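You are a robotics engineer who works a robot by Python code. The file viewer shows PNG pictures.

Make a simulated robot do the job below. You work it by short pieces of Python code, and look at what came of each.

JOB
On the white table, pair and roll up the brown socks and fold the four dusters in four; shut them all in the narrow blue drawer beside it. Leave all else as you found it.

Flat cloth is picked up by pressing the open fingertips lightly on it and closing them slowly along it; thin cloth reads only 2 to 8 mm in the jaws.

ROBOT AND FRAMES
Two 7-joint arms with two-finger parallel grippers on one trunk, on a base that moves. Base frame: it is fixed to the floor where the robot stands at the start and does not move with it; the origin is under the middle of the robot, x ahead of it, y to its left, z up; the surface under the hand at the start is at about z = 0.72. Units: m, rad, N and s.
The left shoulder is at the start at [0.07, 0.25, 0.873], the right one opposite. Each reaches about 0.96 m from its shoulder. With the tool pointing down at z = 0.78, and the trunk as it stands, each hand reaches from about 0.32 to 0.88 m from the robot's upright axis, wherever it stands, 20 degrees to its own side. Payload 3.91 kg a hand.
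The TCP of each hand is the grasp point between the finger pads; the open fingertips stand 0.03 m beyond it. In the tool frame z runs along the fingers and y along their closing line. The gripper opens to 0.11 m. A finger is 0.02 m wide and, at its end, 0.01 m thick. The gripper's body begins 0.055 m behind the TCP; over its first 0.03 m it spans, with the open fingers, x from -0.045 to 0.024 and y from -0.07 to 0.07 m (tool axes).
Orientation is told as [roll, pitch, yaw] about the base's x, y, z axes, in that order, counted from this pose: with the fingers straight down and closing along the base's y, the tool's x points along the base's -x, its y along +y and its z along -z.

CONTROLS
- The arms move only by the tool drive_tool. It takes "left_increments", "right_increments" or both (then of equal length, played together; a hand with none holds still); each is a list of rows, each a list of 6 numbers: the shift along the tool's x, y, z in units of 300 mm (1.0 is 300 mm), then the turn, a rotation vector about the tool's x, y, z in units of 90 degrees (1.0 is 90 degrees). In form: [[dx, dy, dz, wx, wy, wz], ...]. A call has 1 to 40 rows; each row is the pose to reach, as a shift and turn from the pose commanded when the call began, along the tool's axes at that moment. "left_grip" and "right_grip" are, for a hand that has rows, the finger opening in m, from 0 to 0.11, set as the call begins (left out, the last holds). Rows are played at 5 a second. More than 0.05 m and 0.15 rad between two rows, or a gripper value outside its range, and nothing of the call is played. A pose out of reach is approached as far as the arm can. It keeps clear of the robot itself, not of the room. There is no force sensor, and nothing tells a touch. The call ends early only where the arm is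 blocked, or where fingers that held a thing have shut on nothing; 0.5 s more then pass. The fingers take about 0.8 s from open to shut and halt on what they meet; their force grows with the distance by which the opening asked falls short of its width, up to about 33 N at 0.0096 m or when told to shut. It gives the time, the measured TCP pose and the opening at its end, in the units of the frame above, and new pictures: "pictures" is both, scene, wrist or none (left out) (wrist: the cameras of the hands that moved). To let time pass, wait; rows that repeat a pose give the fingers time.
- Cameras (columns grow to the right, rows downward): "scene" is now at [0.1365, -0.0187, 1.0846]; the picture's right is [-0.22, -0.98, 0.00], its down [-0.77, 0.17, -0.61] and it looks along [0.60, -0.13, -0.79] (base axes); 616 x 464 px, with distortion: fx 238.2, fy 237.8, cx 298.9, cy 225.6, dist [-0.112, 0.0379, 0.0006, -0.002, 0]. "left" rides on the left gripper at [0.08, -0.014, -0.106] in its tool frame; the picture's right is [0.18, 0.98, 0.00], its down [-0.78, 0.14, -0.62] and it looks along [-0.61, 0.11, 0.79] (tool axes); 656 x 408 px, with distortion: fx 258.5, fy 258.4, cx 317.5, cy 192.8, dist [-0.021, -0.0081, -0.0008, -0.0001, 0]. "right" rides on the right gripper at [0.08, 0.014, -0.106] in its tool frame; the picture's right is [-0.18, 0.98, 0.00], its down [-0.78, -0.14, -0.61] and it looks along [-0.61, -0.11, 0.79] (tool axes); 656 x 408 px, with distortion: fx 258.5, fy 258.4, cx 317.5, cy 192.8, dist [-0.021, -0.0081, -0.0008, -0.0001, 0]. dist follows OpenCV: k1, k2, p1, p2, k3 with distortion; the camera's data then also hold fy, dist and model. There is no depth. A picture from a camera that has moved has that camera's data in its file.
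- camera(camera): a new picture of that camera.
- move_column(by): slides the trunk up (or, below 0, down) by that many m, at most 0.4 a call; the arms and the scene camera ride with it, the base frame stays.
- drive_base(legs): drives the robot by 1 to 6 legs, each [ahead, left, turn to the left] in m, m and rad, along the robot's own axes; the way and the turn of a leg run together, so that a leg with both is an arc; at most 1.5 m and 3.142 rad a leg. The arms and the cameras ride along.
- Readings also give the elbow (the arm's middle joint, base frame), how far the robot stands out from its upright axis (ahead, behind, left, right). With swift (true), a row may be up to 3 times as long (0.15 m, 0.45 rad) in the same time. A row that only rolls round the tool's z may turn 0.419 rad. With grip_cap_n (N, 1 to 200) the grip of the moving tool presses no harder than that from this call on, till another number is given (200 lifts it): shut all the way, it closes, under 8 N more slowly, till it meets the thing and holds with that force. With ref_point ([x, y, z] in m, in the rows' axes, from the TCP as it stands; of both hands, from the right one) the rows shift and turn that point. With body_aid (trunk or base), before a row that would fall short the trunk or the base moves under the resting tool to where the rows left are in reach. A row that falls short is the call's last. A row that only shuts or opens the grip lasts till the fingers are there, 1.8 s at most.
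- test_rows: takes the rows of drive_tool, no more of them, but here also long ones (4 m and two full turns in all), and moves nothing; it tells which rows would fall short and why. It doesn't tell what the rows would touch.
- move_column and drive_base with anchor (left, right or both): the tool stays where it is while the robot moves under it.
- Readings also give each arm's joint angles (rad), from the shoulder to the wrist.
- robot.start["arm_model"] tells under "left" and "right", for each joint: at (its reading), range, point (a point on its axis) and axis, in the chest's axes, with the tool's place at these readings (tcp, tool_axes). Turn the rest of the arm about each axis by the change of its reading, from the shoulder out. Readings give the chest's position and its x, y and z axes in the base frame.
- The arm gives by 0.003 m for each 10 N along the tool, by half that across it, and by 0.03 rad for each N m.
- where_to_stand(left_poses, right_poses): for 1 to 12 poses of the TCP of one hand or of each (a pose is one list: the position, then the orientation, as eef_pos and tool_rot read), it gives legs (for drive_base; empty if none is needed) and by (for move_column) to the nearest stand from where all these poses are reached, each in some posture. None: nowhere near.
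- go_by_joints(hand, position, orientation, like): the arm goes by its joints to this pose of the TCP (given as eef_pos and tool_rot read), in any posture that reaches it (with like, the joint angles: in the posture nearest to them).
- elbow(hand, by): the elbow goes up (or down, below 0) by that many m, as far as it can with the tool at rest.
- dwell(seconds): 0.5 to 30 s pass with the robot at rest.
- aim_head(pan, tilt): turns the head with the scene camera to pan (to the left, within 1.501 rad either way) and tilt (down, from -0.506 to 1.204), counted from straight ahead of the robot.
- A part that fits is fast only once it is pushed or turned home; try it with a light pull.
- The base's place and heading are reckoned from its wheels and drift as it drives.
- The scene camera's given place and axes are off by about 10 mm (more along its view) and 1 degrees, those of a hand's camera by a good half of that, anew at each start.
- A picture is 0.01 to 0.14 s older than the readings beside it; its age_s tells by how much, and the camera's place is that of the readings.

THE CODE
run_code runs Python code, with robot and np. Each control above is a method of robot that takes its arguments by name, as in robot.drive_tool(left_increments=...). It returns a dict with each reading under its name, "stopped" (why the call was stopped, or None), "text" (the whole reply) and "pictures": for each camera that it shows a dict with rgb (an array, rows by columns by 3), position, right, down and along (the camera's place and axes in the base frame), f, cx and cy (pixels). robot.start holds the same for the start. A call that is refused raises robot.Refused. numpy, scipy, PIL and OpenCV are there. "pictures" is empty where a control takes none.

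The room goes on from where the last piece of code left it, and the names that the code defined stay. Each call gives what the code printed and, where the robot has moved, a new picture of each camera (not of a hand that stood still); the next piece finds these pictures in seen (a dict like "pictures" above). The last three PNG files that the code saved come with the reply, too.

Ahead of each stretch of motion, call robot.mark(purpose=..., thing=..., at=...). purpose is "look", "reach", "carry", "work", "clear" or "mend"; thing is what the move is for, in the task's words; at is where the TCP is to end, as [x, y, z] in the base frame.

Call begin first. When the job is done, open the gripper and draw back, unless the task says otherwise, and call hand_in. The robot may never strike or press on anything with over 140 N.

Request:
begin()

```text
The code runs in /workdir/runs/start0.
clock: 0.0
left_eef_pos: [0.461, 0.1879, 0.8325]
left_tool_rot: [0.0, 0.0, -0.007]
left_gripper_width: 0.1099
left_joint angles: [1.906, 0.838, -1.525, 2.094, 1.911, -1.709, 1.279]
left_elbow: [0.3369, 0.5339, 0.967]
right_eef_pos: [0.6122, -0.3252, 0.783]
right_tool_rot: [0.005, 0.003, -0.007]
right_gripper_width: 0.1099
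right_joint angles: [1.799, 0.918, -1.627, 1.642, -1.419, 1.682, -2.407]
right_elbow: [0.3218, -0.5561, 0.9301]
trunk travel left (down, up): [-0.308, 0.632]
robot x, y, heading: [-0.0011, 0.0032, 0.001]
stands out: [0.67, 0.29, 0.6, 0.63]
chest position: [0.0032, -0.0003, 0.8723]
chest axes: [[1.0, 0.0, -0.0038], [0.0, 1.0, 0.0003], [0.0038, -0.0003, 1.0]]
head pan, tilt: [-0.218, 0.908]
at 0 s; pictures: scene, right, left
```

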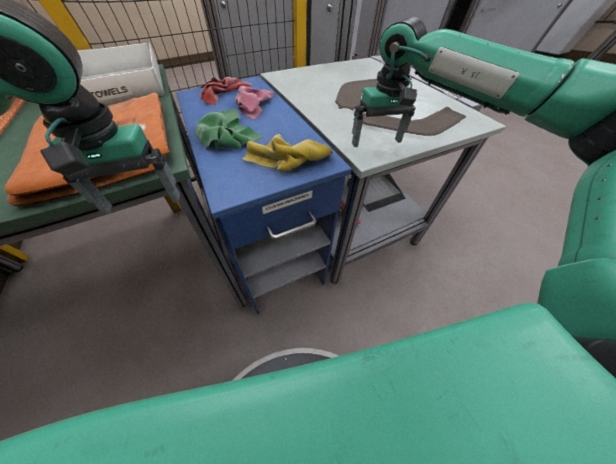

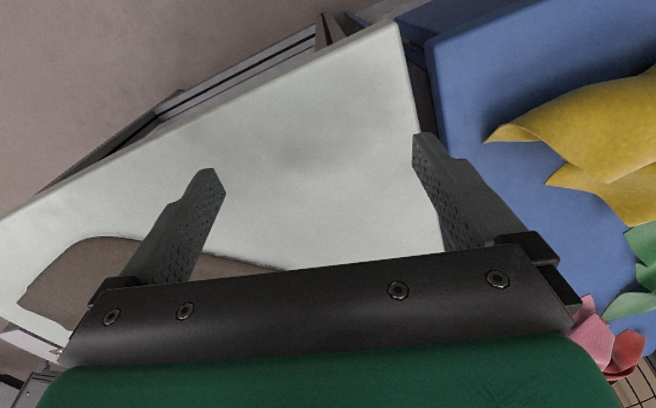

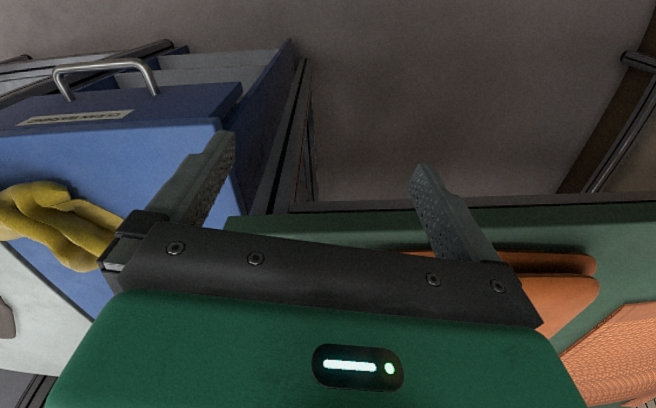

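```python
import cv2, json
from PIL import Image
print(robot.start.keys())
for k,v in robot.start.items():
    if k not in ('pictures','text'): print(k, v)
for n,p in robot.start['pictures'].items():
    print(n, {k:v for k,v in p.items() if k!='rgb'})
def up(p,name,s=2,box=None):
    im=Image.fromarray(p['rgb'] if isinstance(p,dict) else p)
    if box: im=im.crop(box)
    im=im.resize((int(im.width*s),int(im.height*s)),Image.LANCZOS); im.save(name)
S0=robot.start['pictures']
up(S0['scene'],'a.png',3.5,(150,30,520,330))
```

```text
dict_keys(['stopped', 'text', 'clock', 'left_eef_pos', 'left_tool_rot', 'left_gripper_width', 'left_joint angles', 'left_elbow', 'right_eef_pos', 'right_tool_rot', 'right_gripper_width', 'right_joint angles', 'right_elbow', 'trunk travel left (down, up)', 'robot x, y, heading', 'stands out', 'chest position', 'chest axes', 'head pan, tilt', 'pictures', 'arm_model'])
stopped None
clock 0.0
left_eef_pos [0.461, 0.1879, 0.8325]
left_tool_rot [0.0, 0.0, -0.007]
left_gripper_width 0.1099
left_joint angles [1.906, 0.838, -1.525, 2.094, 1.911, -1.709, 1.279]
left_elbow [0.3369, 0.5339, 0.967]
right_eef_pos [0.6122, -0.3252, 0.783]
right_tool_rot [0.005, 0.003, -0.007]
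right_gripper_width 0.1099
right_joint angles [1.799, 0.918, -1.627, 1.642, -1.419, 1.682, -2.407]
right_elbow [0.3218, -0.5561, 0.9301]
trunk travel left (down, up) [-0.308, 0.632]
robot x, y, heading [-0.0011, 0.0032, 0.001]
stands out [0.67, 0.29, 0.6, 0.63]
chest position [0.0032, -0.0003, 0.8723]
chest axes [[1.0, 0.0, -0.0038], [0.0, 1.0, 0.0003], [0.0038, -0.0003, 1.0]]
head pan, tilt [-0.218, 0.908]
arm_model {'left': {'at': [1.90625, 0.83706, -1.52612, 2.0944, 1.91148, -1.70833, 1.27968], 'range': [[-1.15192, 2.96706], [-0.40143, 2.56563], [-2.56563, 2.56563], [0.03491, 2.51327], [-2.86234, 2.86234], [-2.00713, 2.00713], [-3.00197, 3.00197]], 'point': [[0.0667, 0.1747, 0.0005], [0.0667, 0.2503, 0.0005], [0.1425, 0.3394, 0.0272], [0.333, 0.534, 0.0953], [0.3836, 0.4276, 0.1186], [0.4534, 0.1884, 0.1536], [0.4538, 0.1884, 0.0986]], 'axis': [[0.0, -1.0, 0.0003], [-0.3327, 0.0003, 0.943], [-0.6315, -0.7427, -0.2226], [0.3637, -0.0302, -0.931], [-0.2773, 0.9507, -0.1392], [-0.9597, -0.2809, -0.0069], [-0.0073, 0.0001, 1.0]], 'slides': [False, False, False, False, False, False, False], 'tcp': [0.4548, 0.1884, -0.0364], 'tool_axes': [[-1.0, 0.0064, -0.0073], [0.0064, 1.0, 0.0], [0.0073, -0.0001, -1.0]]}, 'right': {'at': [1.79943, 0.91857, -1.62717, 1.64235, -1.41895, 1.68267, -2.40611], 'range': [[-1.15192, 2.96706], [-0.40143, 2.56563], [-2.56563, 2.56563], [0.03491, 2.51327], [-2.86234, 2.86234], [-2.00713, 2.00713], [-3.00197, 3.00197]], 'point': [[0.0667, -0.1741, 0.0006], [0.0667, -0.2497, 0.0007], [0.1376, -0.3451, 0.0175], [0.3187, -0.5555, 0.0592], [0.4193, -0.4922, 0.0761], [0.6057, -0.3258, 0.1056], [0.6059, -0.3255, 0.0506]], 'axis': [[0.0, -1.0, 0.0003], [0.2304, -0.0003, -0.9731], [0.5907, -0.7947, 0.1401], [-0.1864, 0.0345, 0.9819], [0.7408, 0.6614, 0.1174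], [-0.6661, 0.7459, 0.0014], [0.0033, 0.0048, -1.0]], 'slides': [False, False, False, False, False, False, False], 'tcp': [0.6063, -0.3249, -0.0844], 'tool_axes': [[-1.0, 0.0066, -0.0033], [0.0066, 1.0, 0.0048], [0.0033, 0.0048, -1.0]]}}
scene {'position': array([ 0.1365, -0.0187,  1.0846]), 'right': array([-2.167e-01, -9.762e-01,  5.000e-04]), 'down': array([-0.7713,  0.1709, -0.6131]), 'along': array([ 0.5985, -0.1333, -0.79  ]), 'f': 238.2, 'cx': 298.9, 'cy': 225.6, 'fy': 237.8, 'dist': array([-0.112 ,  0.0379,  0.0006, -0.002 ,  0.    ]), 'model': 'radial', 'age_s': 0.074}
right {'position': array([ 0.5334, -0.3108,  0.8886]), 'right': array([0.184 , 0.9829, 0.0047]), 'down': array([ 0.7764, -0.1482,  0.6126]), 'along': array([ 0.6028, -0.1091, -0.7904]), 'f': 258.5, 'cx': 317.5, 'cy': 192.8, 'fy': 258.4, 'dist': array([-0.021 , -0.0081, -0.0008, -0.0001,  0.    ]), 'model': 'radial', 'age_s': 0.092}
left {'position': array([0.3816, 0.1738, 0.9382]), 'right': array([-1.726e-01,  9.850e-01,  2.000e-04]), 'down': array([0.7756, 0.1358, 0.6166]), 'along': array([ 0.6072,  0.1065, -0.7873]), 'f': 258.5, 'cx': 317.5, 'cy': 192.8, 'fy': 258.4, 'dist': array([-0.021 , -0.0081, -0.0008, -0.0001,  0.    ]), 'model': 'radial', 'age_s': 0.08}
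at 0 s; pictures: a.png
```

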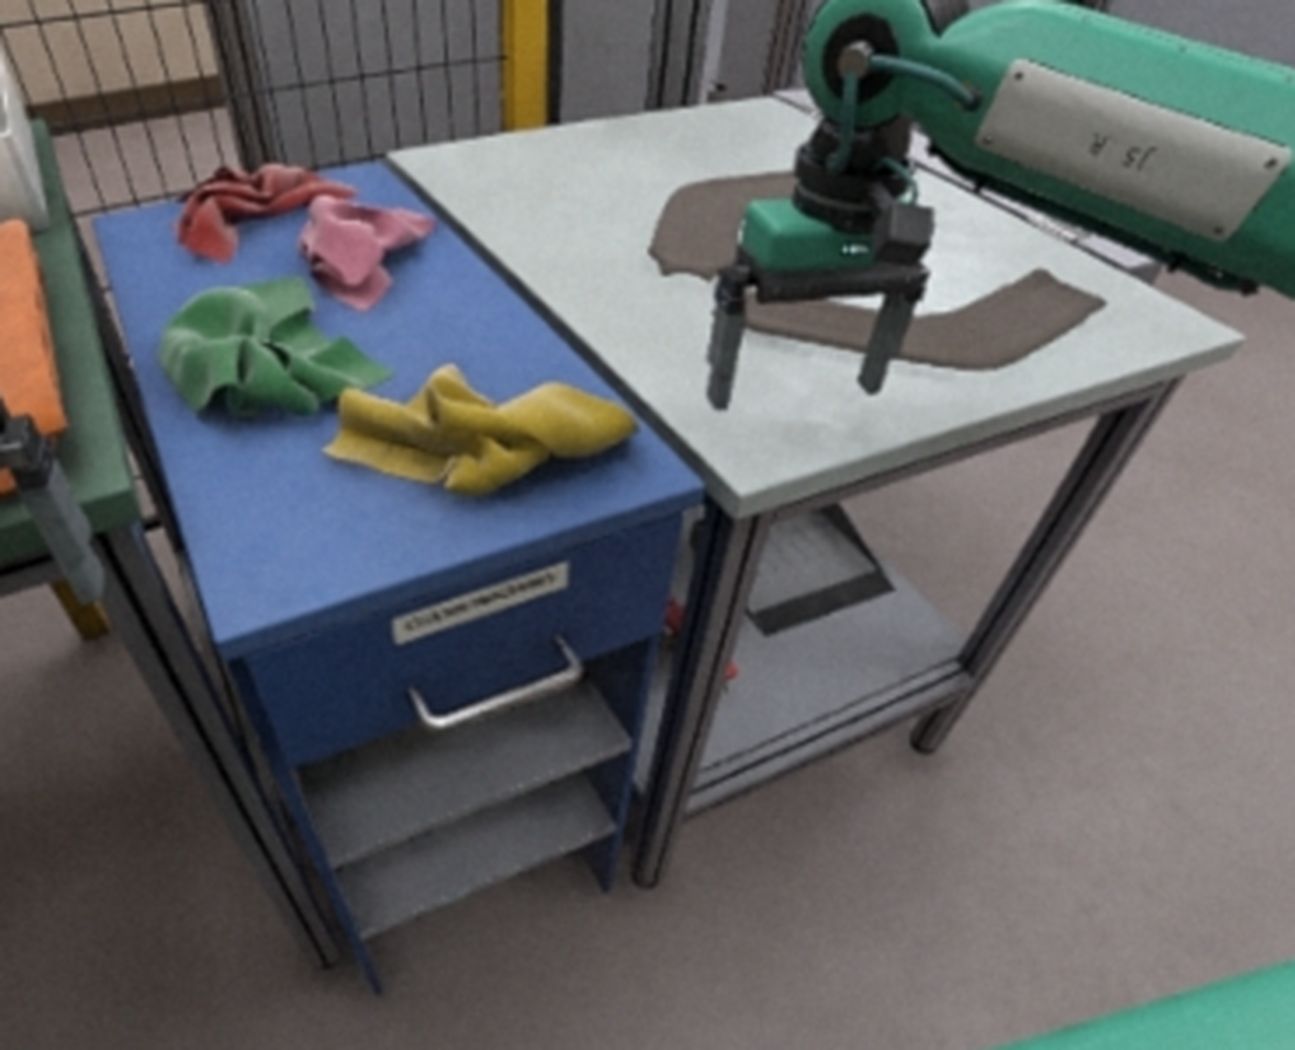

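```python
from scipy.spatial.transform import Rotation as Rot
np.set_printoptions(precision=4,suppress=True,linewidth=150)
def KK(p): return np.array([[p['f'],0,p['cx']],[0,p.get('fy',p['f']),p['cy']],[0,0,1.]])
def RR(p): return np.array([p['right'],p['down'],p['along']],float)
def ray(p,uv):
    uv=np.array(uv,float).reshape(-1,1,2)
    n=cv2.undistortPointsIter(uv,KK(p),np.array(p['dist'],float),None,None,(3,100,1e-9)).reshape(-1,2)
    d=np.c_[n,np.ones(len(n))]@RR(p)
    return d/np.linalg.norm(d,axis=1,keepdims=True)
def bp(p,uv,z):
    d=ray(p,uv); o=np.array(p['position']); t=(z-o[2])/d[:,2]
    r=o+d*t[:,None]
    return r[0] if np.ndim(uv)==1 else r
def proj(p,X):
    X1=np.array(X,float).reshape(-1,3)
    c=(X1-np.array(p['position']))@RR(p).T
    x=c[:,0]/c[:,2]; y=c[:,1]/c[:,2]; k1,k2,p1,p2,k3=p['dist']; r2=x*x+y*y
    f=1+k1*r2+k2*r2*r2+k3*r2**3
    xd=x*f+2*p1*x*y+p2*(r2+2*x*x); yd=y*f+p1*(r2+2*y*y)+2*p2*x*y
    uv=np.c_[p['f']*xd+p['cx'],p.get('fy',p['f'])*yd+p['cy']]
    uv[(c[:,2]<=0)|(r2>4.0)]=-1000
    return uv[0] if np.ndim(X)==1 else uv
def tri(obs):
    A=np.zeros((3,3));b=np.zeros(3)
    for p,uv in obs:
        d=ray(p,uv)[0]; M=np.eye(3)-np.outer(d,d); A+=M; b+=M@np.array(p['position'])
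    X=np.linalg.solve(A,b)
    return X,[np.round(proj(p,X)-uv,1) for p,uv in obs]
def top(p,name,xr,yr,z=0.72,res=0.001,grid=0.05,pts=None,ret=False):
    # up = +x, left = +y
    xs=np.arange(xr[1],xr[0],-res); ys=np.arange(yr[1],yr[0],-res)
    X,Y=np.meshgrid(xs,ys,indexing='ij')
    uv=proj(p,np.c_[X.ravel(),Y.ravel(),np.full(X.size,z)]).astype(np.float32)
    im=cv2.remap(p['rgb'],uv[:,0].reshape(X.shape),uv[:,1].reshape(X.shape),cv2.INTER_CUBIC)
    raw=im.copy()
    if grid:
        ov=im.copy()
        for x in np.arange(np.ceil(xr[0]/grid)*grid,xr[1],grid):
            r=int(round((xr[1]-x)/res)); cv2.line(ov,(0,r),(im.shape[1],r),(0,255,255),1)
        for y in np.arange(np.ceil(yr[0]/grid)*grid,yr[1],grid):
            c=int(round((yr[1]-y)/res)); cv2.line(ov,(c,0),(c,im.shape[0]),(0,255,255),1)
        im=cv2.addWeighted(ov,0.25,im,0.75,0)
        for x in np.arange(np.ceil(xr[0]/grid)*grid,xr[1],grid):
            r=int(round((xr[1]-x)/res)); cv2.putText(im,'%.2f'%x,(2,r-2),0,0.4,(255,0,0),1)
        for y in np.arange(np.ceil(yr[0]/grid)*grid,yr[1],grid):
            c=int(round((yr[1]-y)/res)); cv2.putText(im,'%.2f'%y,(c-16,12),0,0.4,(255,0,0),1)
    if pts is not None:
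        for q in pts:
            cv2.circle(im,(int(round((yr[1]-q[1])/res)),int(round((xr[1]-q[0])/res))),4,(255,0,255),1)
    if name: Image.fromarray(im).save(name)
    if ret: return raw,X,Y
top(S0['scene'],'a.png',(0.3,1.3),(-1.0,0.3),res=0.00125)
s=S0['scene']
def c35(u,v): return (150+u/3.5-0.5,30+v/3.5-0.5)
for n,uv in dict(tFL=c35(740,500),tFR=c35(1243,340),tBL=c35(387,152),tBR=c35(775,95),cFL=c35(220,645),cFR=c35(703,485),cBL=c35(93,215)).items(): print(n,bp(s,uv,0.72))
print(tri([(s,c35(740,500)),(S0['right'],(397,22))]))
print(tri([(s,c35(703,485)),(S0['right'],(432,43))]))
print(tri([(s,c35(220,645)),(S0['left'],(218,125))]))
print(tri([(s,c35(435,723)),(S0['left'],(143,64))]))
print(tri([(s,c35(578,673)),(S0['left'],(58,70))]))
```

```text
tFL [ 0.538  -0.2599  0.72  ]
tFR [ 0.6672 -0.8253  0.72  ]
tBL [ 1.2509 -0.0984  0.72  ]
tBR [ 1.381  -0.6658  0.72  ]
cFL [0.4809 0.0856 0.72  ]
cFR [ 0.5584 -0.2405  0.72  ]
cBL [1.1548 0.2368 0.72  ]
(array([ 0.5535, -0.2673,  0.7074]), [array([-0.6, -0.4]), array([-2.3, -1.8])])
(array([ 0.5689, -0.246 ,  0.7109]), [array([-0., -0.]), array([-0.1, -0. ])])
(array([0.5033, 0.0934, 0.6946]), [array([-0.2,  0.6]), array([-0.9,  1. ])])
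(array([ 0.4892, -0.031 ,  0.59  ]), [array([-0.4,  1. ]), array([-1.5,  1.6])])
(array([ 0.5124, -0.1447,  0.5898]), [array([-0.2,  0.8]), array([-1. ,  1.3])])
at 0 s; pictures: a.png
```

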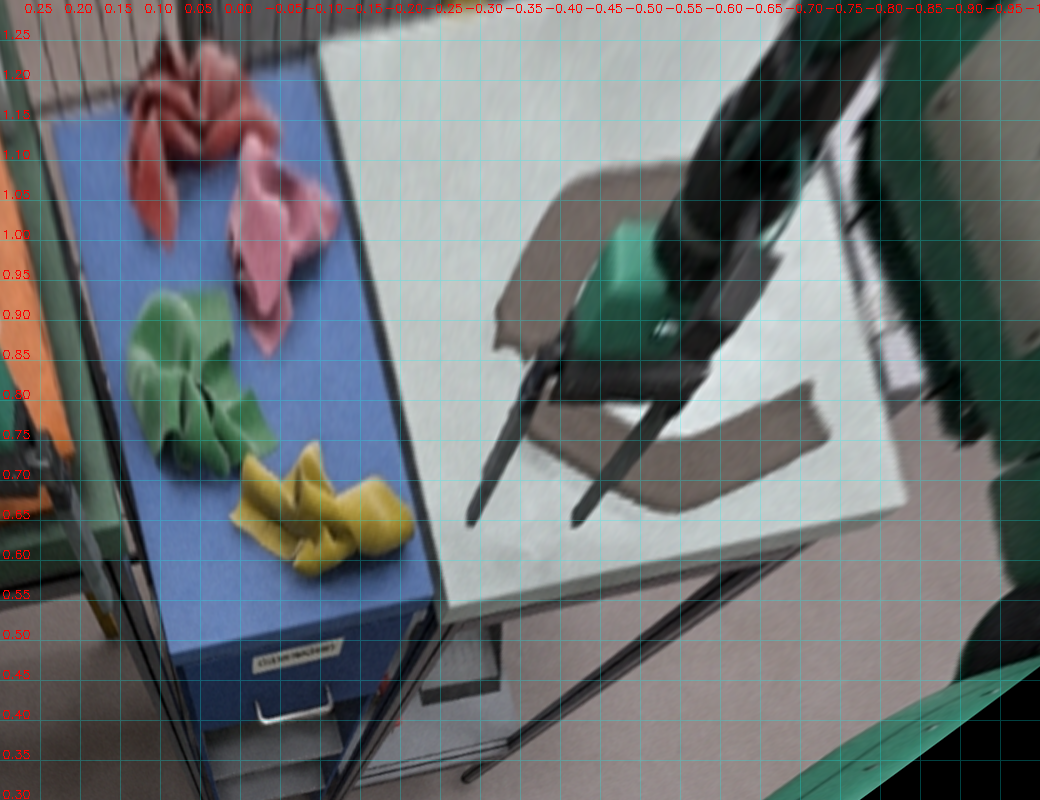

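```python
for z in (0.2,0.25,0.3,0.35):
    P=bp(s,[(236,377),(260,358),(295,348),(330,352)],z); print(z,np.hypot(P[:,0],P[:,1]))
robot.mark(purpose="look",thing="the white table, the socks and the dusters",at=[0.612,-0.325,1.05])
r=robot.move_column(by=0.27); print(r['text'])
r=robot.aim_head(pan=-0.7,tilt=0.95); print(r['text'])
S1=r['pictures']['scene']; up(S1,'a.png',2)
```

```text
0.2 [0.2937 0.2954 0.2931 0.2943]
0.25 [0.2829 0.2858 0.2843 0.2848]
0.3 [0.2722 0.2763 0.2756 0.2754]
0.35 [0.2617 0.2668 0.2668 0.266 ]
clock: 3.9
left_eef_pos: [0.4614, 0.1875, 1.1017]
left_tool_rot: [0.0, 0.002, -0.007]
left_gripper_width: 0.1099
left_joint angles: [1.906, 0.838, -1.525, 2.096, 1.913, -1.709, 1.283]
left_elbow: [0.3369, 0.5342, 1.2361]
right_eef_pos: [0.6128, -0.3252, 1.0522]
right_tool_rot: [0.005, 0.005, -0.007]
right_gripper_width: 0.1099
right_joint angles: [1.801, 0.92, -1.63, 1.644, -1.417, 1.682, -2.405]
right_elbow: [0.3221, -0.556, 1.2]
trunk travel left (down, up): [-0.578, 0.362]
robot x, y, heading: [-0.0011, 0.0032, 0.001]
stands out: [0.67, 0.29, 0.6, 0.63]
chest position: [0.0045, -0.0002, 1.1419]
chest axes: [[1.0, 0.0, -0.0039], [0.0, 1.0, 0.0003], [0.0039, -0.0003, 1.0]]
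head pan, tilt: [-0.218, 0.908]
clock: 5.3
left_eef_pos: [0.4616, 0.1876, 1.1022]
left_tool_rot: [0.002, 0.002, -0.007]
left_gripper_width: 0.1099
left_joint angles: [1.906, 0.836, -1.525, 2.096, 1.913, -1.709, 1.281]
left_elbow: [0.3369, 0.5342, 1.2361]
right_eef_pos: [0.6126, -0.3252, 1.0526]
right_tool_rot: [0.005, 0.005, -0.007]
right_gripper_width: 0.1099
right_joint angles: [1.801, 0.92, -1.63, 1.644, -1.417, 1.682, -2.405]
right_elbow: [0.3221, -0.556, 1.2]
trunk travel left (down, up): [-0.578, 0.362]
robot x, y, heading: [-0.0011, 0.0032, 0.001]
stands out: [0.67, 0.29, 0.6, 0.63]
chest position: [0.0043, -0.0002, 1.142]
chest axes: [[1.0, 0.0, -0.0038], [0.0, 1.0, 0.0003], [0.0038, -0.0003, 1.0]]
head pan, tilt: [-0.702, 0.949]
at 5 s; pictures: scene, right, left, a.png
```

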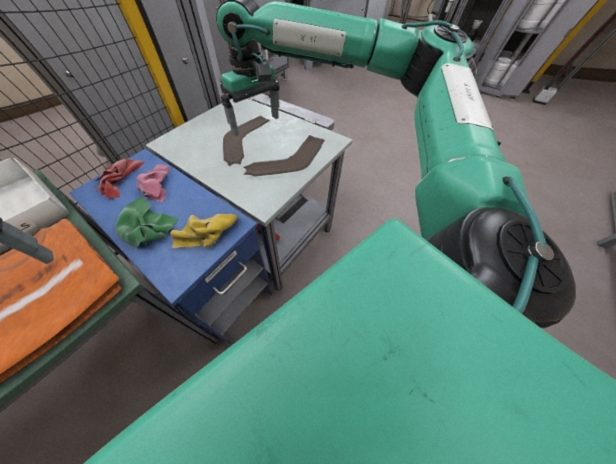

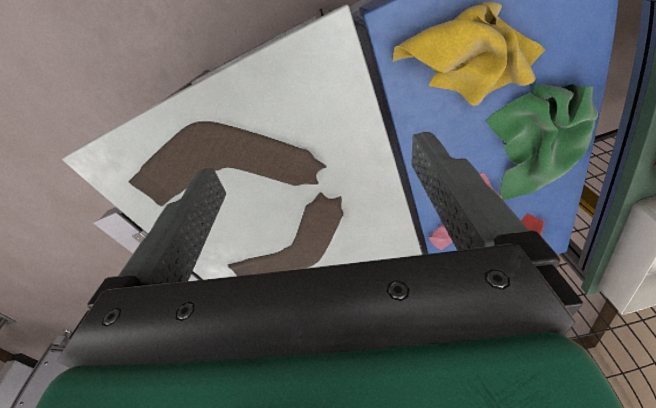

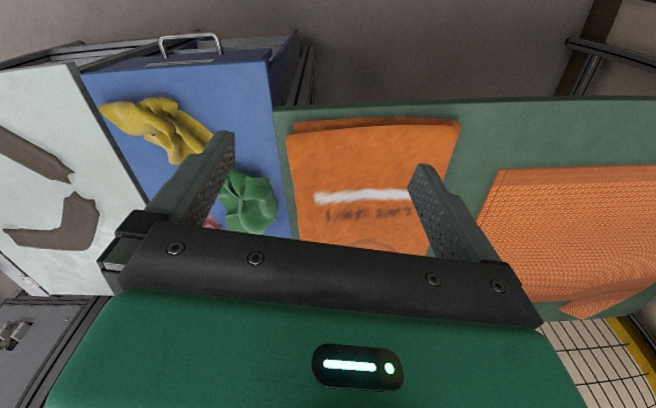

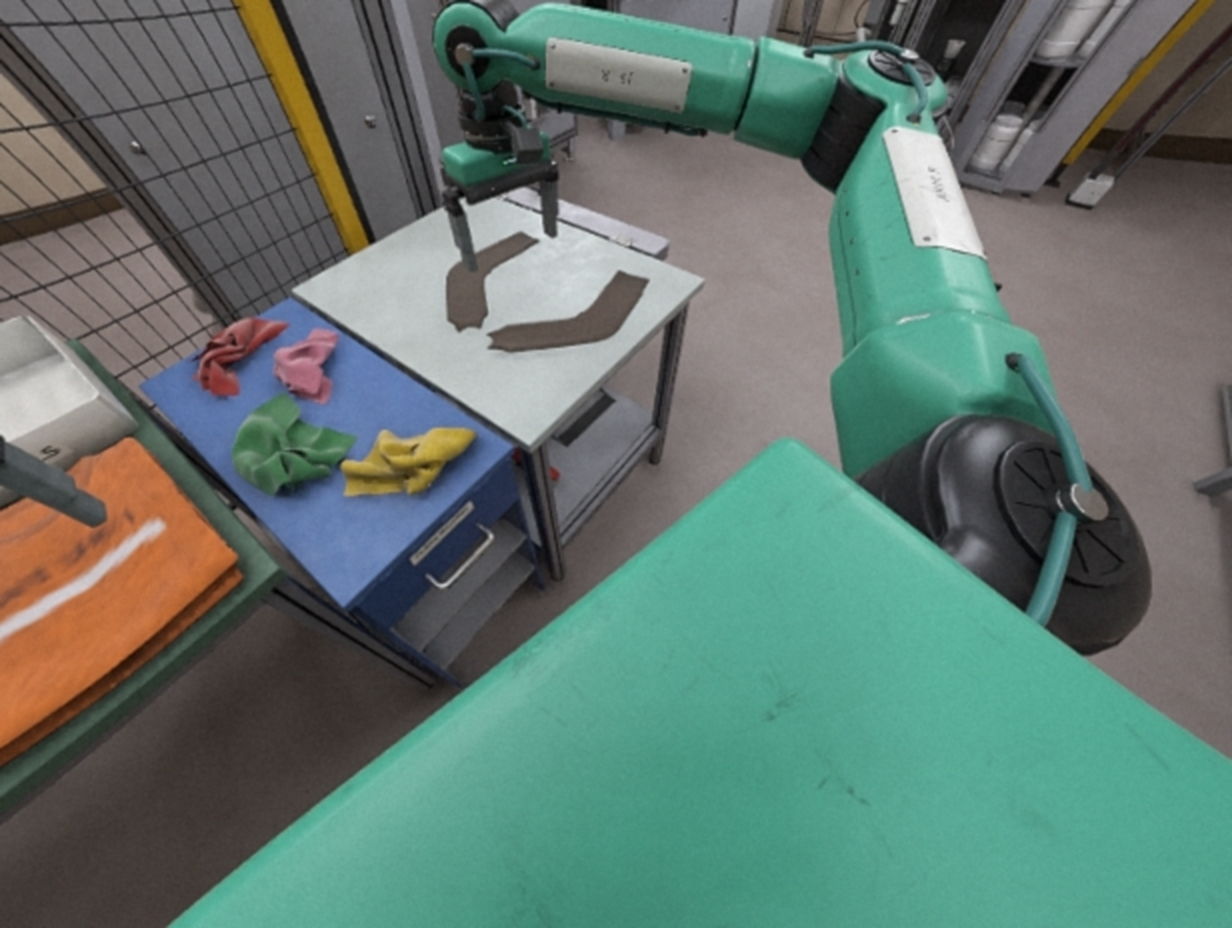

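```python
R1=seen['right']; L1=seen['left']; S1=seen['scene']
print('floor thing',bp(S1,(598,243),0.0),bp(S1,(611,195),0.0))
up(R1,'a.png',3,(40,0,620,290)); up(L1,'b.png',3,(0,0,400,310))
top(R1,'c.png',(0.45,1.2),(-0.9,0.25),z=0.715,res=0.001)
print(tri([(s,c35(740,500)),(S0['right'],(397,22)),(R1,(348,6)),(L1,(75,64))]))
print(tri([(s,c35(1243,340)),(R1,(62,159)),(S1,(351.5,139.5))]))
print(tri([(s,c35(387,152)),(S1,(145.5,144.5))]))
print(tri([(s,c35(220,645)),(S0['left'],(218,125)),(L1,(267,62)),(S1,(171.5,303))]))
print(tri([(s,c35(435,723)),(S0['left'],(143,64)),(L1,(215,36))]))
print(tri([(s,c35(578,673)),(S0['left'],(58,70)),(L1,(162,38))]))
```

```text
floor thing [-0.6574 -2.232   0.    ] [-0.6012 -2.8974  0.    ]
(array([ 0.5561, -0.2648,  0.6967]), [array([-2.7,  2.4]), array([-2.4,  0.9]), array([1.5, 1. ]), array([-6.2, -0.2])])
(array([ 0.6936, -0.8677,  0.7013]), [array([0.4, 0.1]), array([ 3.8, -1.6]), array([ 0.6, -1.3])])
(array([ 1.2812, -0.1016,  0.7099]), [array([0.2, 0. ]), array([-0.2,  0. ])])
(array([0.4998, 0.0952, 0.6958]), [array([-1.2,  1.5]), array([ 0.5, -1.5]), array([-3.2,  1.6]), array([-0.8,  0.2])])
(array([ 0.4885, -0.0285,  0.59  ]), [array([-1.3,  1.4]), array([0.4, 1.4]), array([-2.3,  0.1])])
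(array([ 0.5103, -0.1404,  0.5912]), [array([-1.5,  1.3]), array([0.8, 0.3]), array([-3. ,  0.4])])
at 5 s; pictures: a.png, b.png, c.png
```

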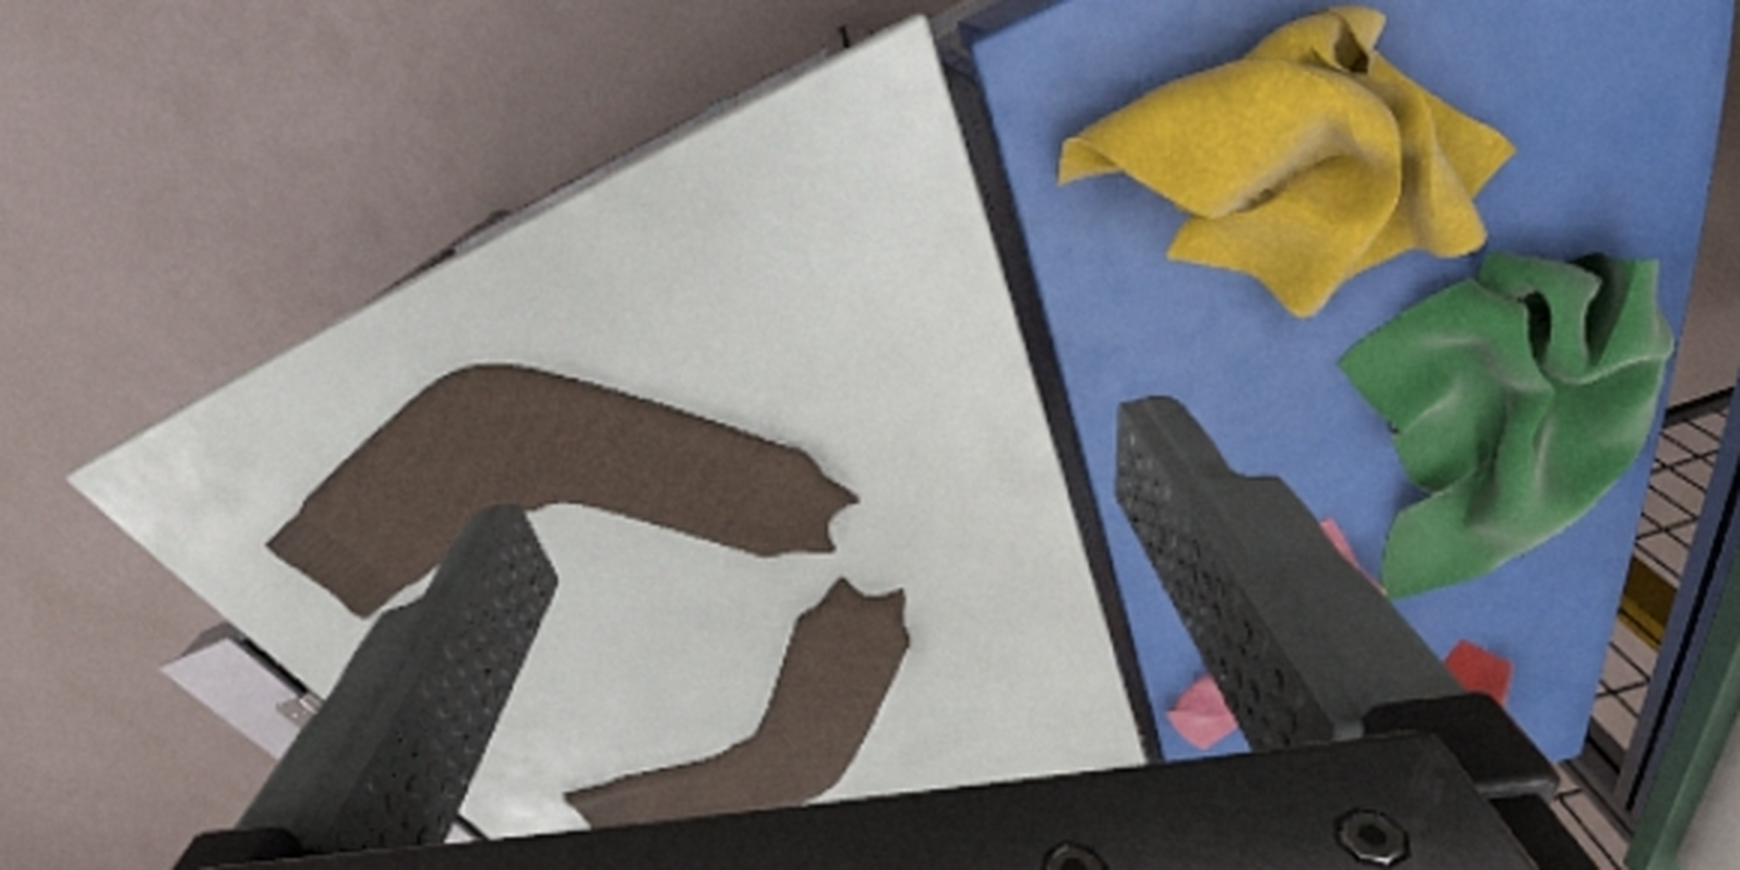

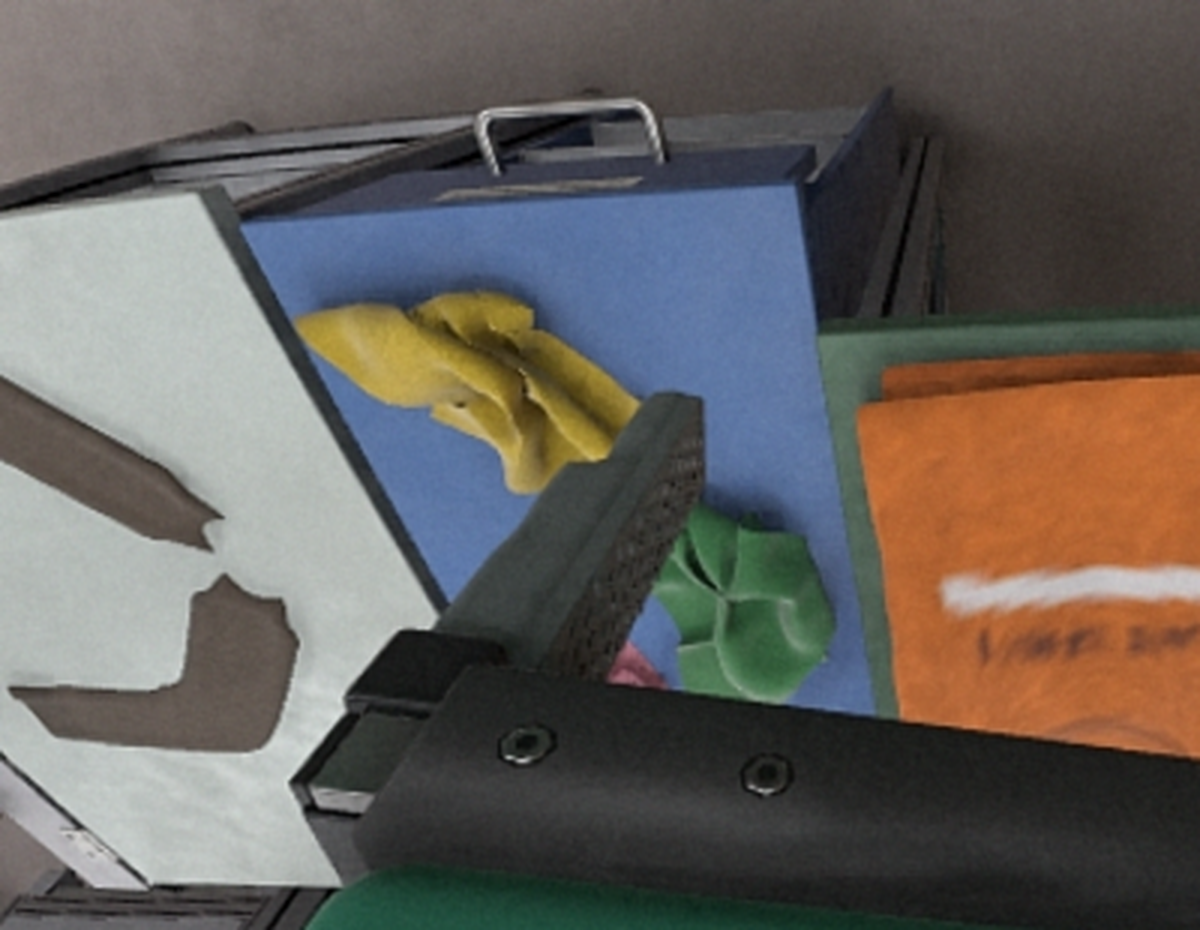

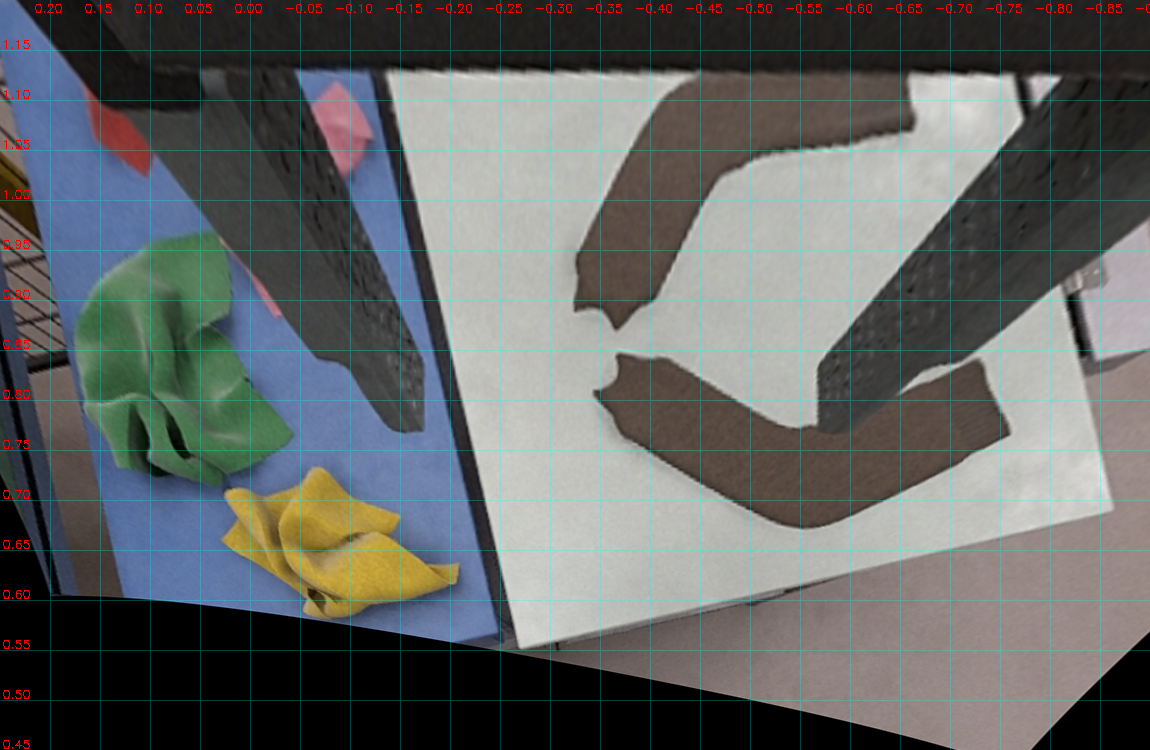

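```python
robot.mark(purpose="reach",thing="the brown socks on the white table",at=[0.925,-0.72,1.05])
r=robot.drive_base(legs=[[0.193,-0.568,0.225]]); print(r['text'])
r=robot.aim_head(pan=0.12,tilt=0.9); print(r['text'])
last=r
S2=r['pictures']['scene']; up(S2,'a.png',2)
```

```text
clock: 8.7
left_eef_pos: [0.6491, -0.2386, 1.1021]
left_tool_rot: [0.0, 0.0, 0.234]
left_gripper_width: 0.1099
left_joint angles: [1.908, 0.838, -1.525, 2.096, 1.913, -1.709, 1.283]
left_elbow: [0.447, 0.0669, 1.2362]
right_eef_pos: [0.9176, -0.7006, 1.0536]
right_tool_rot: [0.005, 0.005, 0.234]
right_gripper_width: 0.1099
right_joint angles: [1.803, 0.92, -1.628, 1.646, -1.415, 1.682, -2.405]
right_elbow: [0.6909, -0.9949, 1.2]
trunk travel left (down, up): [-0.577, 0.363]
robot x, y, heading: [0.2444, -0.5293, 0.239]
stands out: [0.67, 0.29, 0.61, 0.63]
chest position: [0.25, -0.5298, 1.142]
chest axes: [[0.9714, 0.2374, -0.0034], [-0.2374, 0.9714, -0.0006], [0.0032, 0.0013, 1.0]]
head pan, tilt: [-0.702, 0.949]
clock: 10.3
left_eef_pos: [0.6498, -0.239, 1.1022]
left_tool_rot: [0.0, 0.002, 0.234]
left_gripper_width: 0.1099
left_joint angles: [1.906, 0.836, -1.525, 2.096, 1.913, -1.709, 1.281]
left_elbow: [0.447, 0.0669, 1.2362]
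right_eef_pos: [0.9184, -0.7014, 1.053]
right_tool_rot: [0.005, 0.005, 0.234]
right_gripper_width: 0.1099
right_joint angles: [1.801, 0.92, -1.628, 1.644, -1.417, 1.682, -2.405]
right_elbow: [0.6909, -0.9949, 1.2]
trunk travel left (down, up): [-0.577, 0.363]
robot x, y, heading: [0.2444, -0.5291, 0.239]
stands out: [0.67, 0.29, 0.6, 0.63]
chest position: [0.2505, -0.5303, 1.1421]
chest axes: [[0.9714, 0.2374, -0.0038], [-0.2374, 0.9714, 0.0003], [0.0038, 0.0006, 1.0]]
head pan, tilt: [0.119, 0.901]
at 10 s; pictures: scene, right, left, a.png
```

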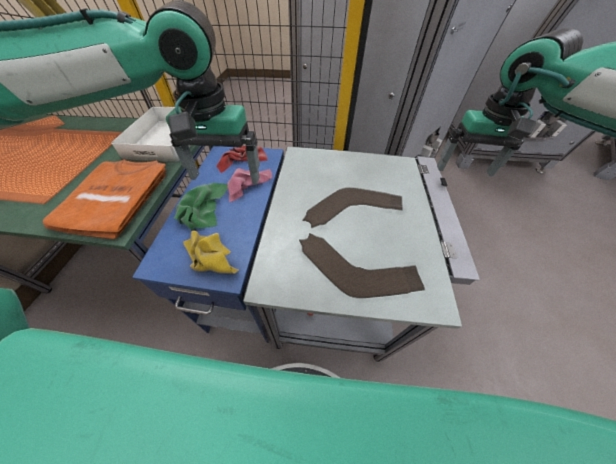

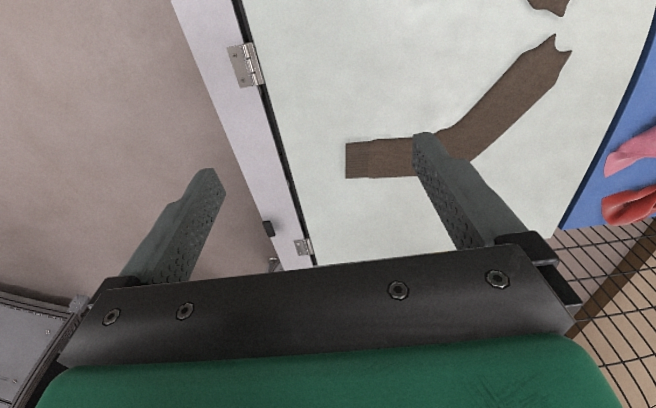

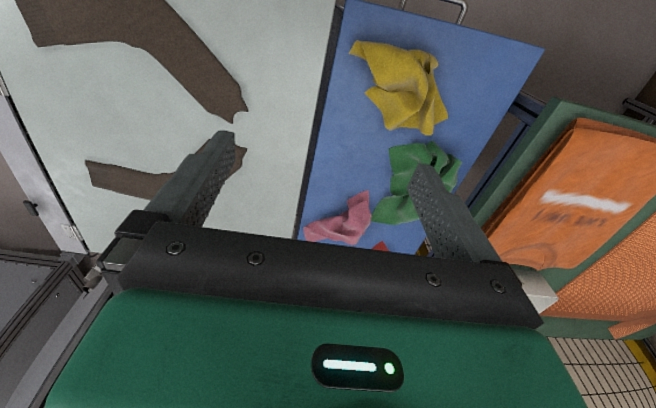

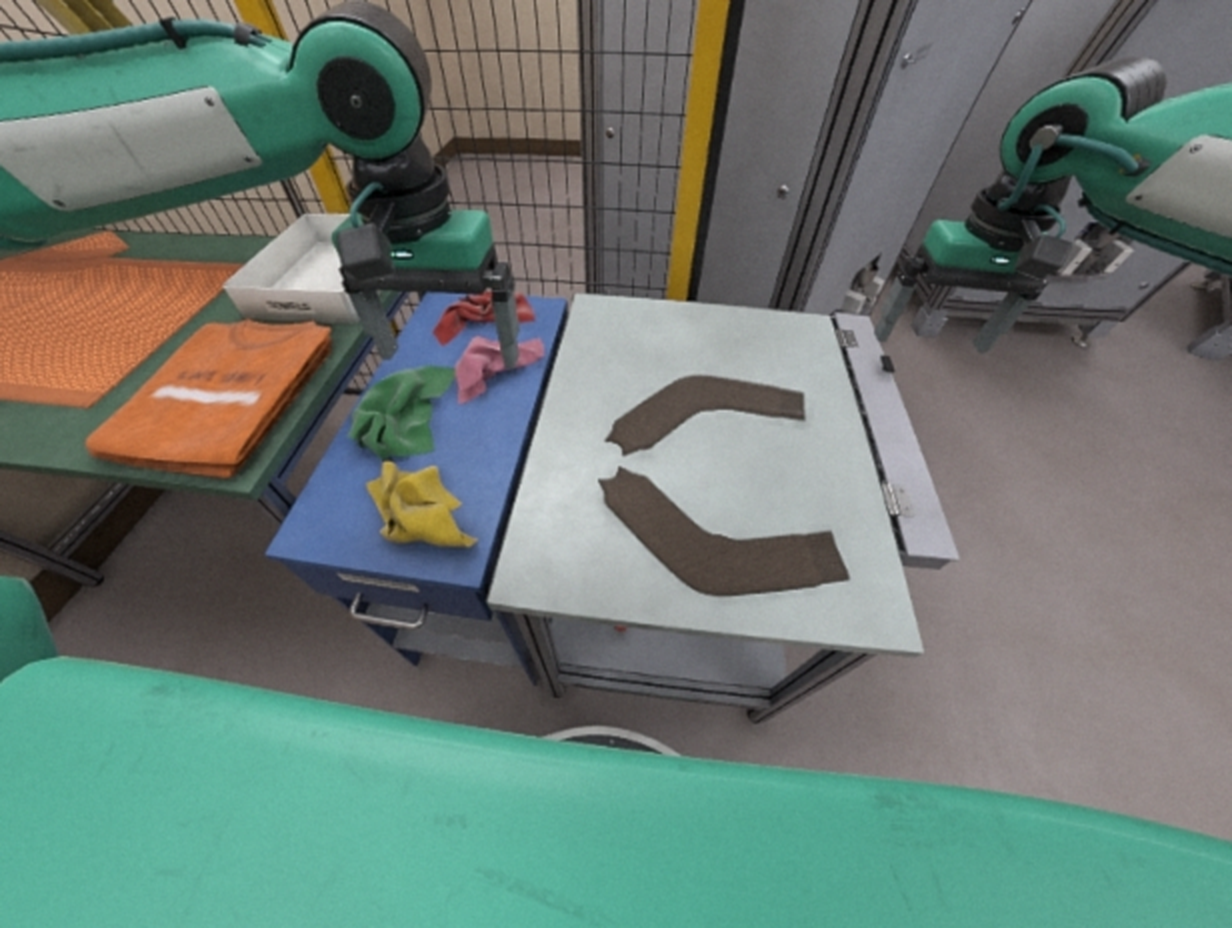

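```python
R0=np.diag([-1.,1,-1])
def Rz(a): return Rot.from_euler('z',a).as_matrix()
def Ry(a): return Rot.from_euler('y',a).as_matrix()
def Rx(a): return Rot.from_euler('x',a).as_matrix()
WO=np.array([0.2444,-0.5291,0]); WH=0.239; WR=Rz(WH)
def toW(p): return WR.T@(np.array(p,float)-WO)
def toB(p): return WR@np.array(p,float)+WO
def camW(p):
    q=dict(p); q['position']=toW(p['position'])
    for k in ('right','down','along'): q[k]=WR.T@np.array(p[k])
    return q
def poseW(r,h):
    return toW(r[h+'_eef_pos']), WR.T@Rot.from_euler('xyz',r[h+'_tool_rot']).as_matrix()@R0
def rpyW(R): return Rot.from_matrix(R@R0).as_euler('xyz')
def oriB(R): return Rot.from_matrix(WR@R@R0).as_euler('xyz').tolist()
S2=seen['scene'];R2=seen['right'];L2=seen['left']
for h,p in (('left',L2),('right',R2)):
    P,R=poseW(last,h); c=camW(p); print(h,P,rpyW(R), R.T@(c['position']-P), RR(c)@R)
    im=cv2.resize(p['rgb'][90:260,130:530],None,fx=4,fy=4,interpolation=cv2.INTER_CUBIC)
    for sx in (-.01,.01):
        for y in (-.065,-.055,.055,.065):
            uv=proj(c,P+R@np.array([sx,y,0.03])); cv2.circle(im,(int((uv[0]-130+.5)*4),int((uv[1]-90+.5)*4)),3,(255,0,0),-1)
    Image.fromarray(im).save(h+'.png')
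top(camW(S2),'a.png',(0.25,1.2),(-0.55,0.65),res=0.001)
```

```text
left [0.4626 0.1859 1.1022] [ 0.     0.002 -0.005] [ 0.0795 -0.0148 -0.1057] [[ 0.1784  0.984  -0.    ]
 [-0.7743  0.1404 -0.617 ]
 [-0.6072  0.11    0.7869]]
right [ 0.6141 -0.327   1.053 ] [ 0.005  0.005 -0.005] [ 0.0791  0.0144 -0.1052] [[-0.1783  0.984  -0.0003]
 [-0.7747 -0.1406 -0.6165]
 [-0.6066 -0.1096  0.7874]]
at 10 s; pictures: left.png, right.png, a.png
```

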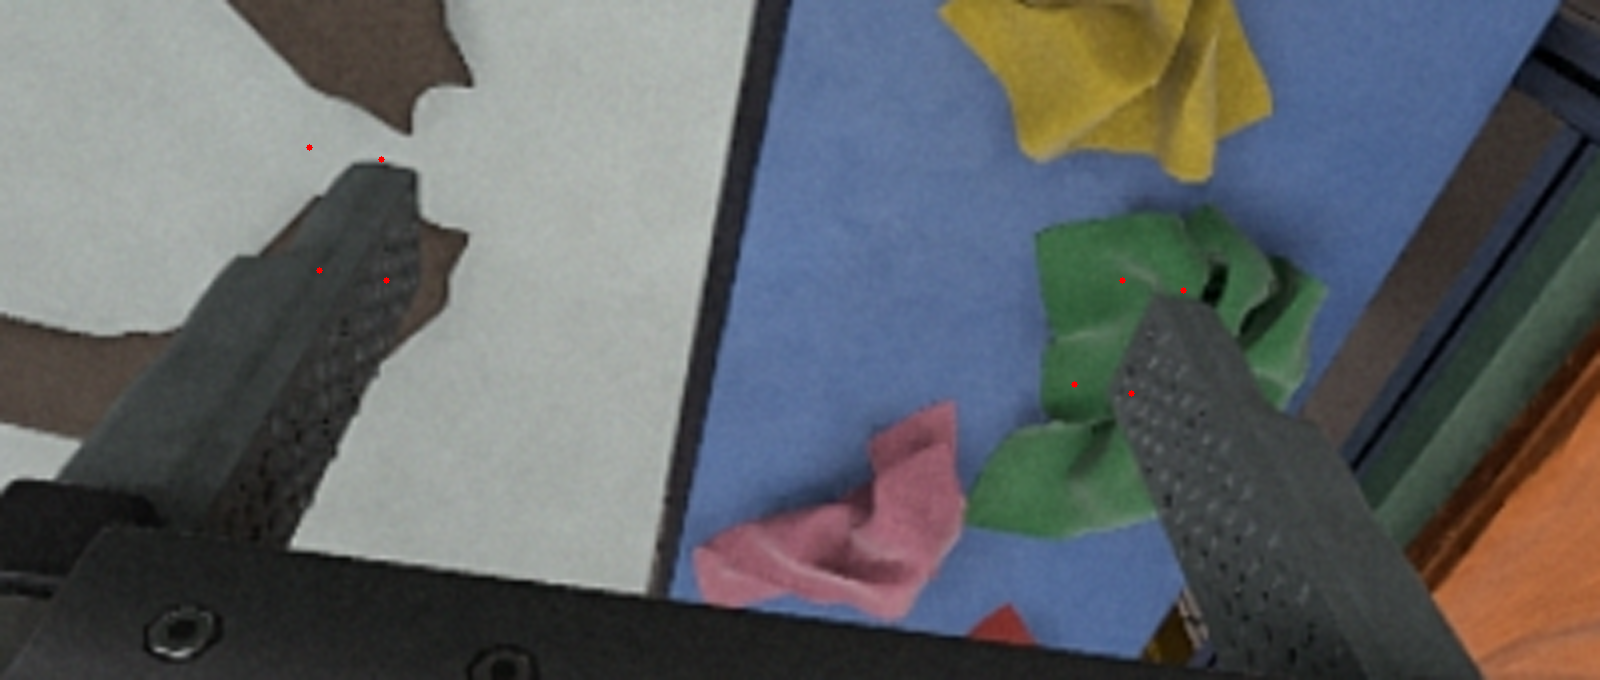

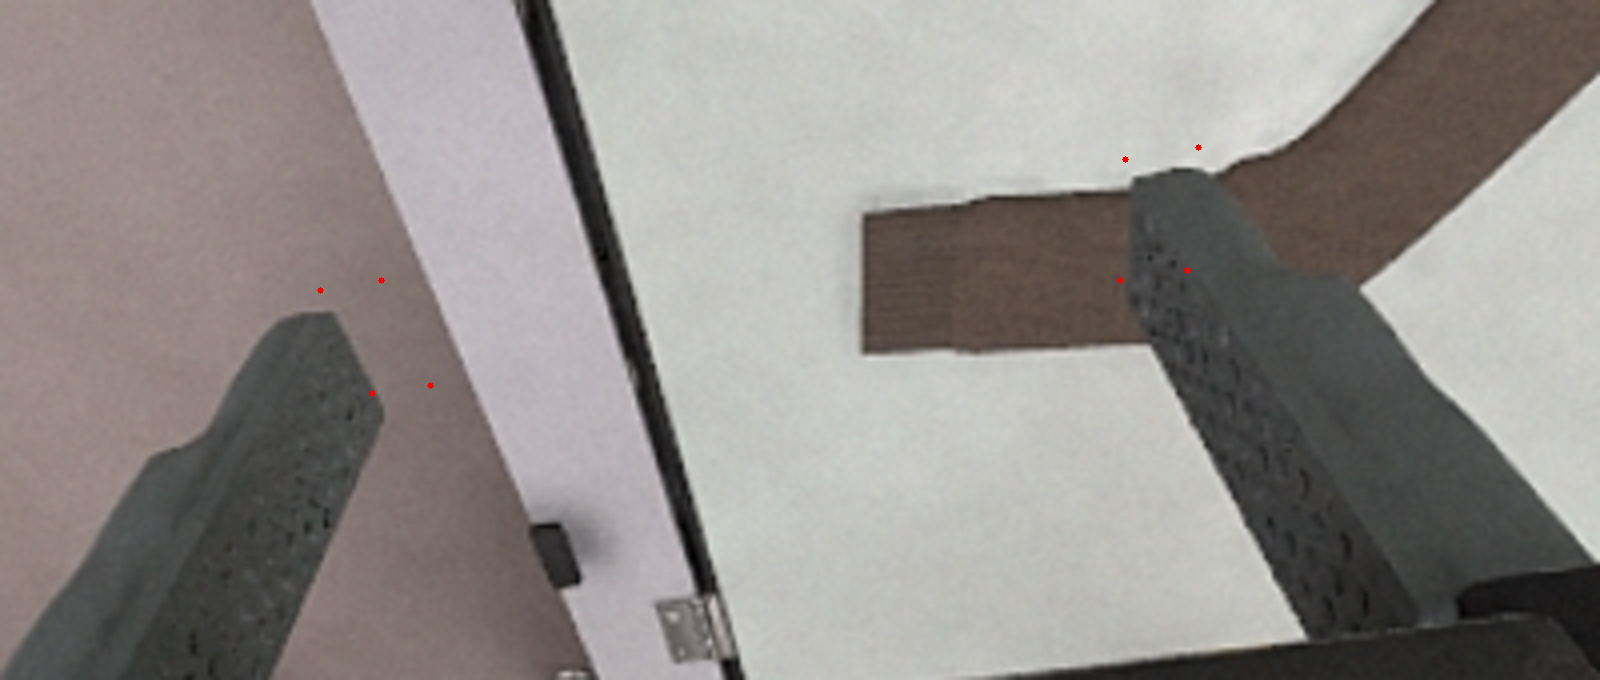

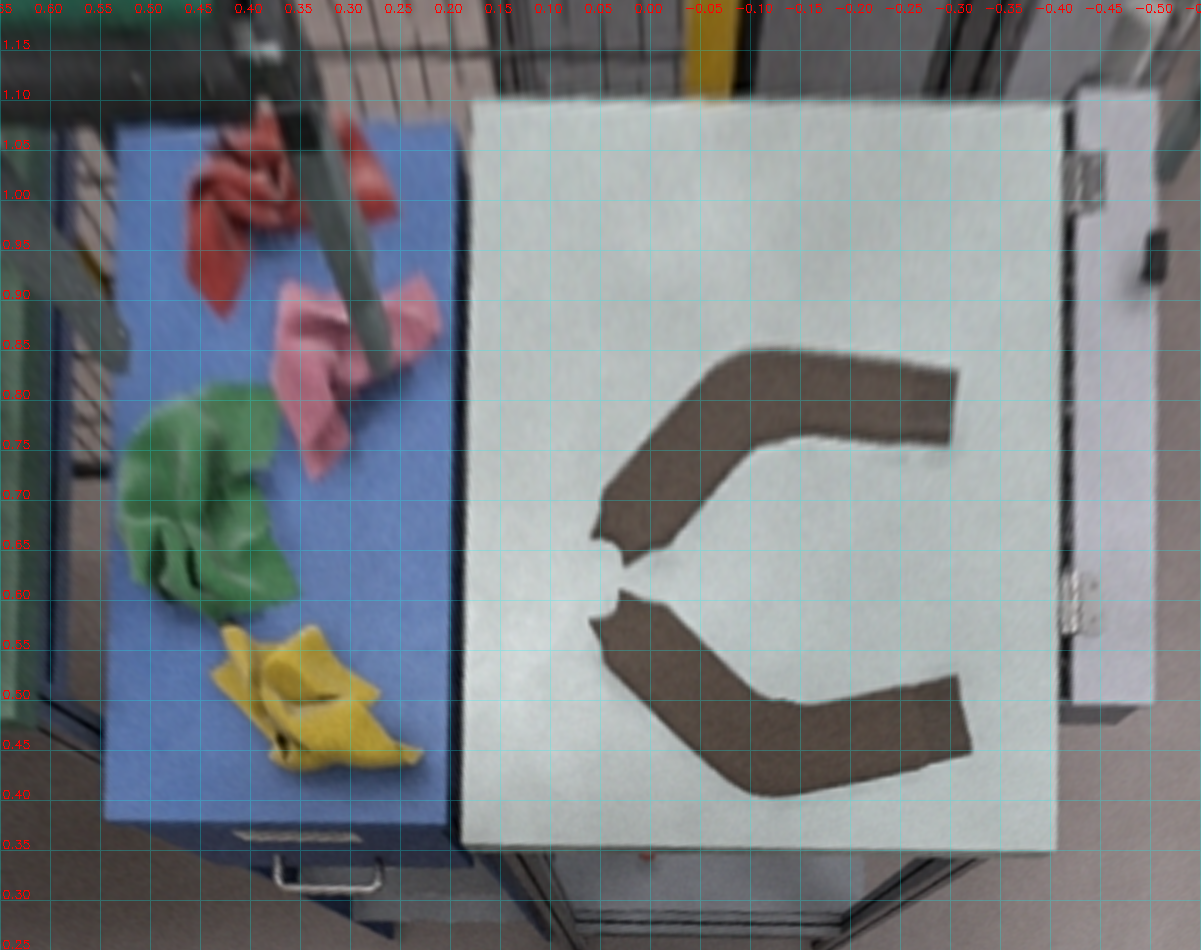

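```python
up(L2,'a.png',3,(0,0,560,270)); up(R2,'b.png',4,(220,0,656,270)); up(S2,'c.png',4,(125,135,485,340))
```

```text
at 10 s; pictures: a.png, b.png, c.png
```

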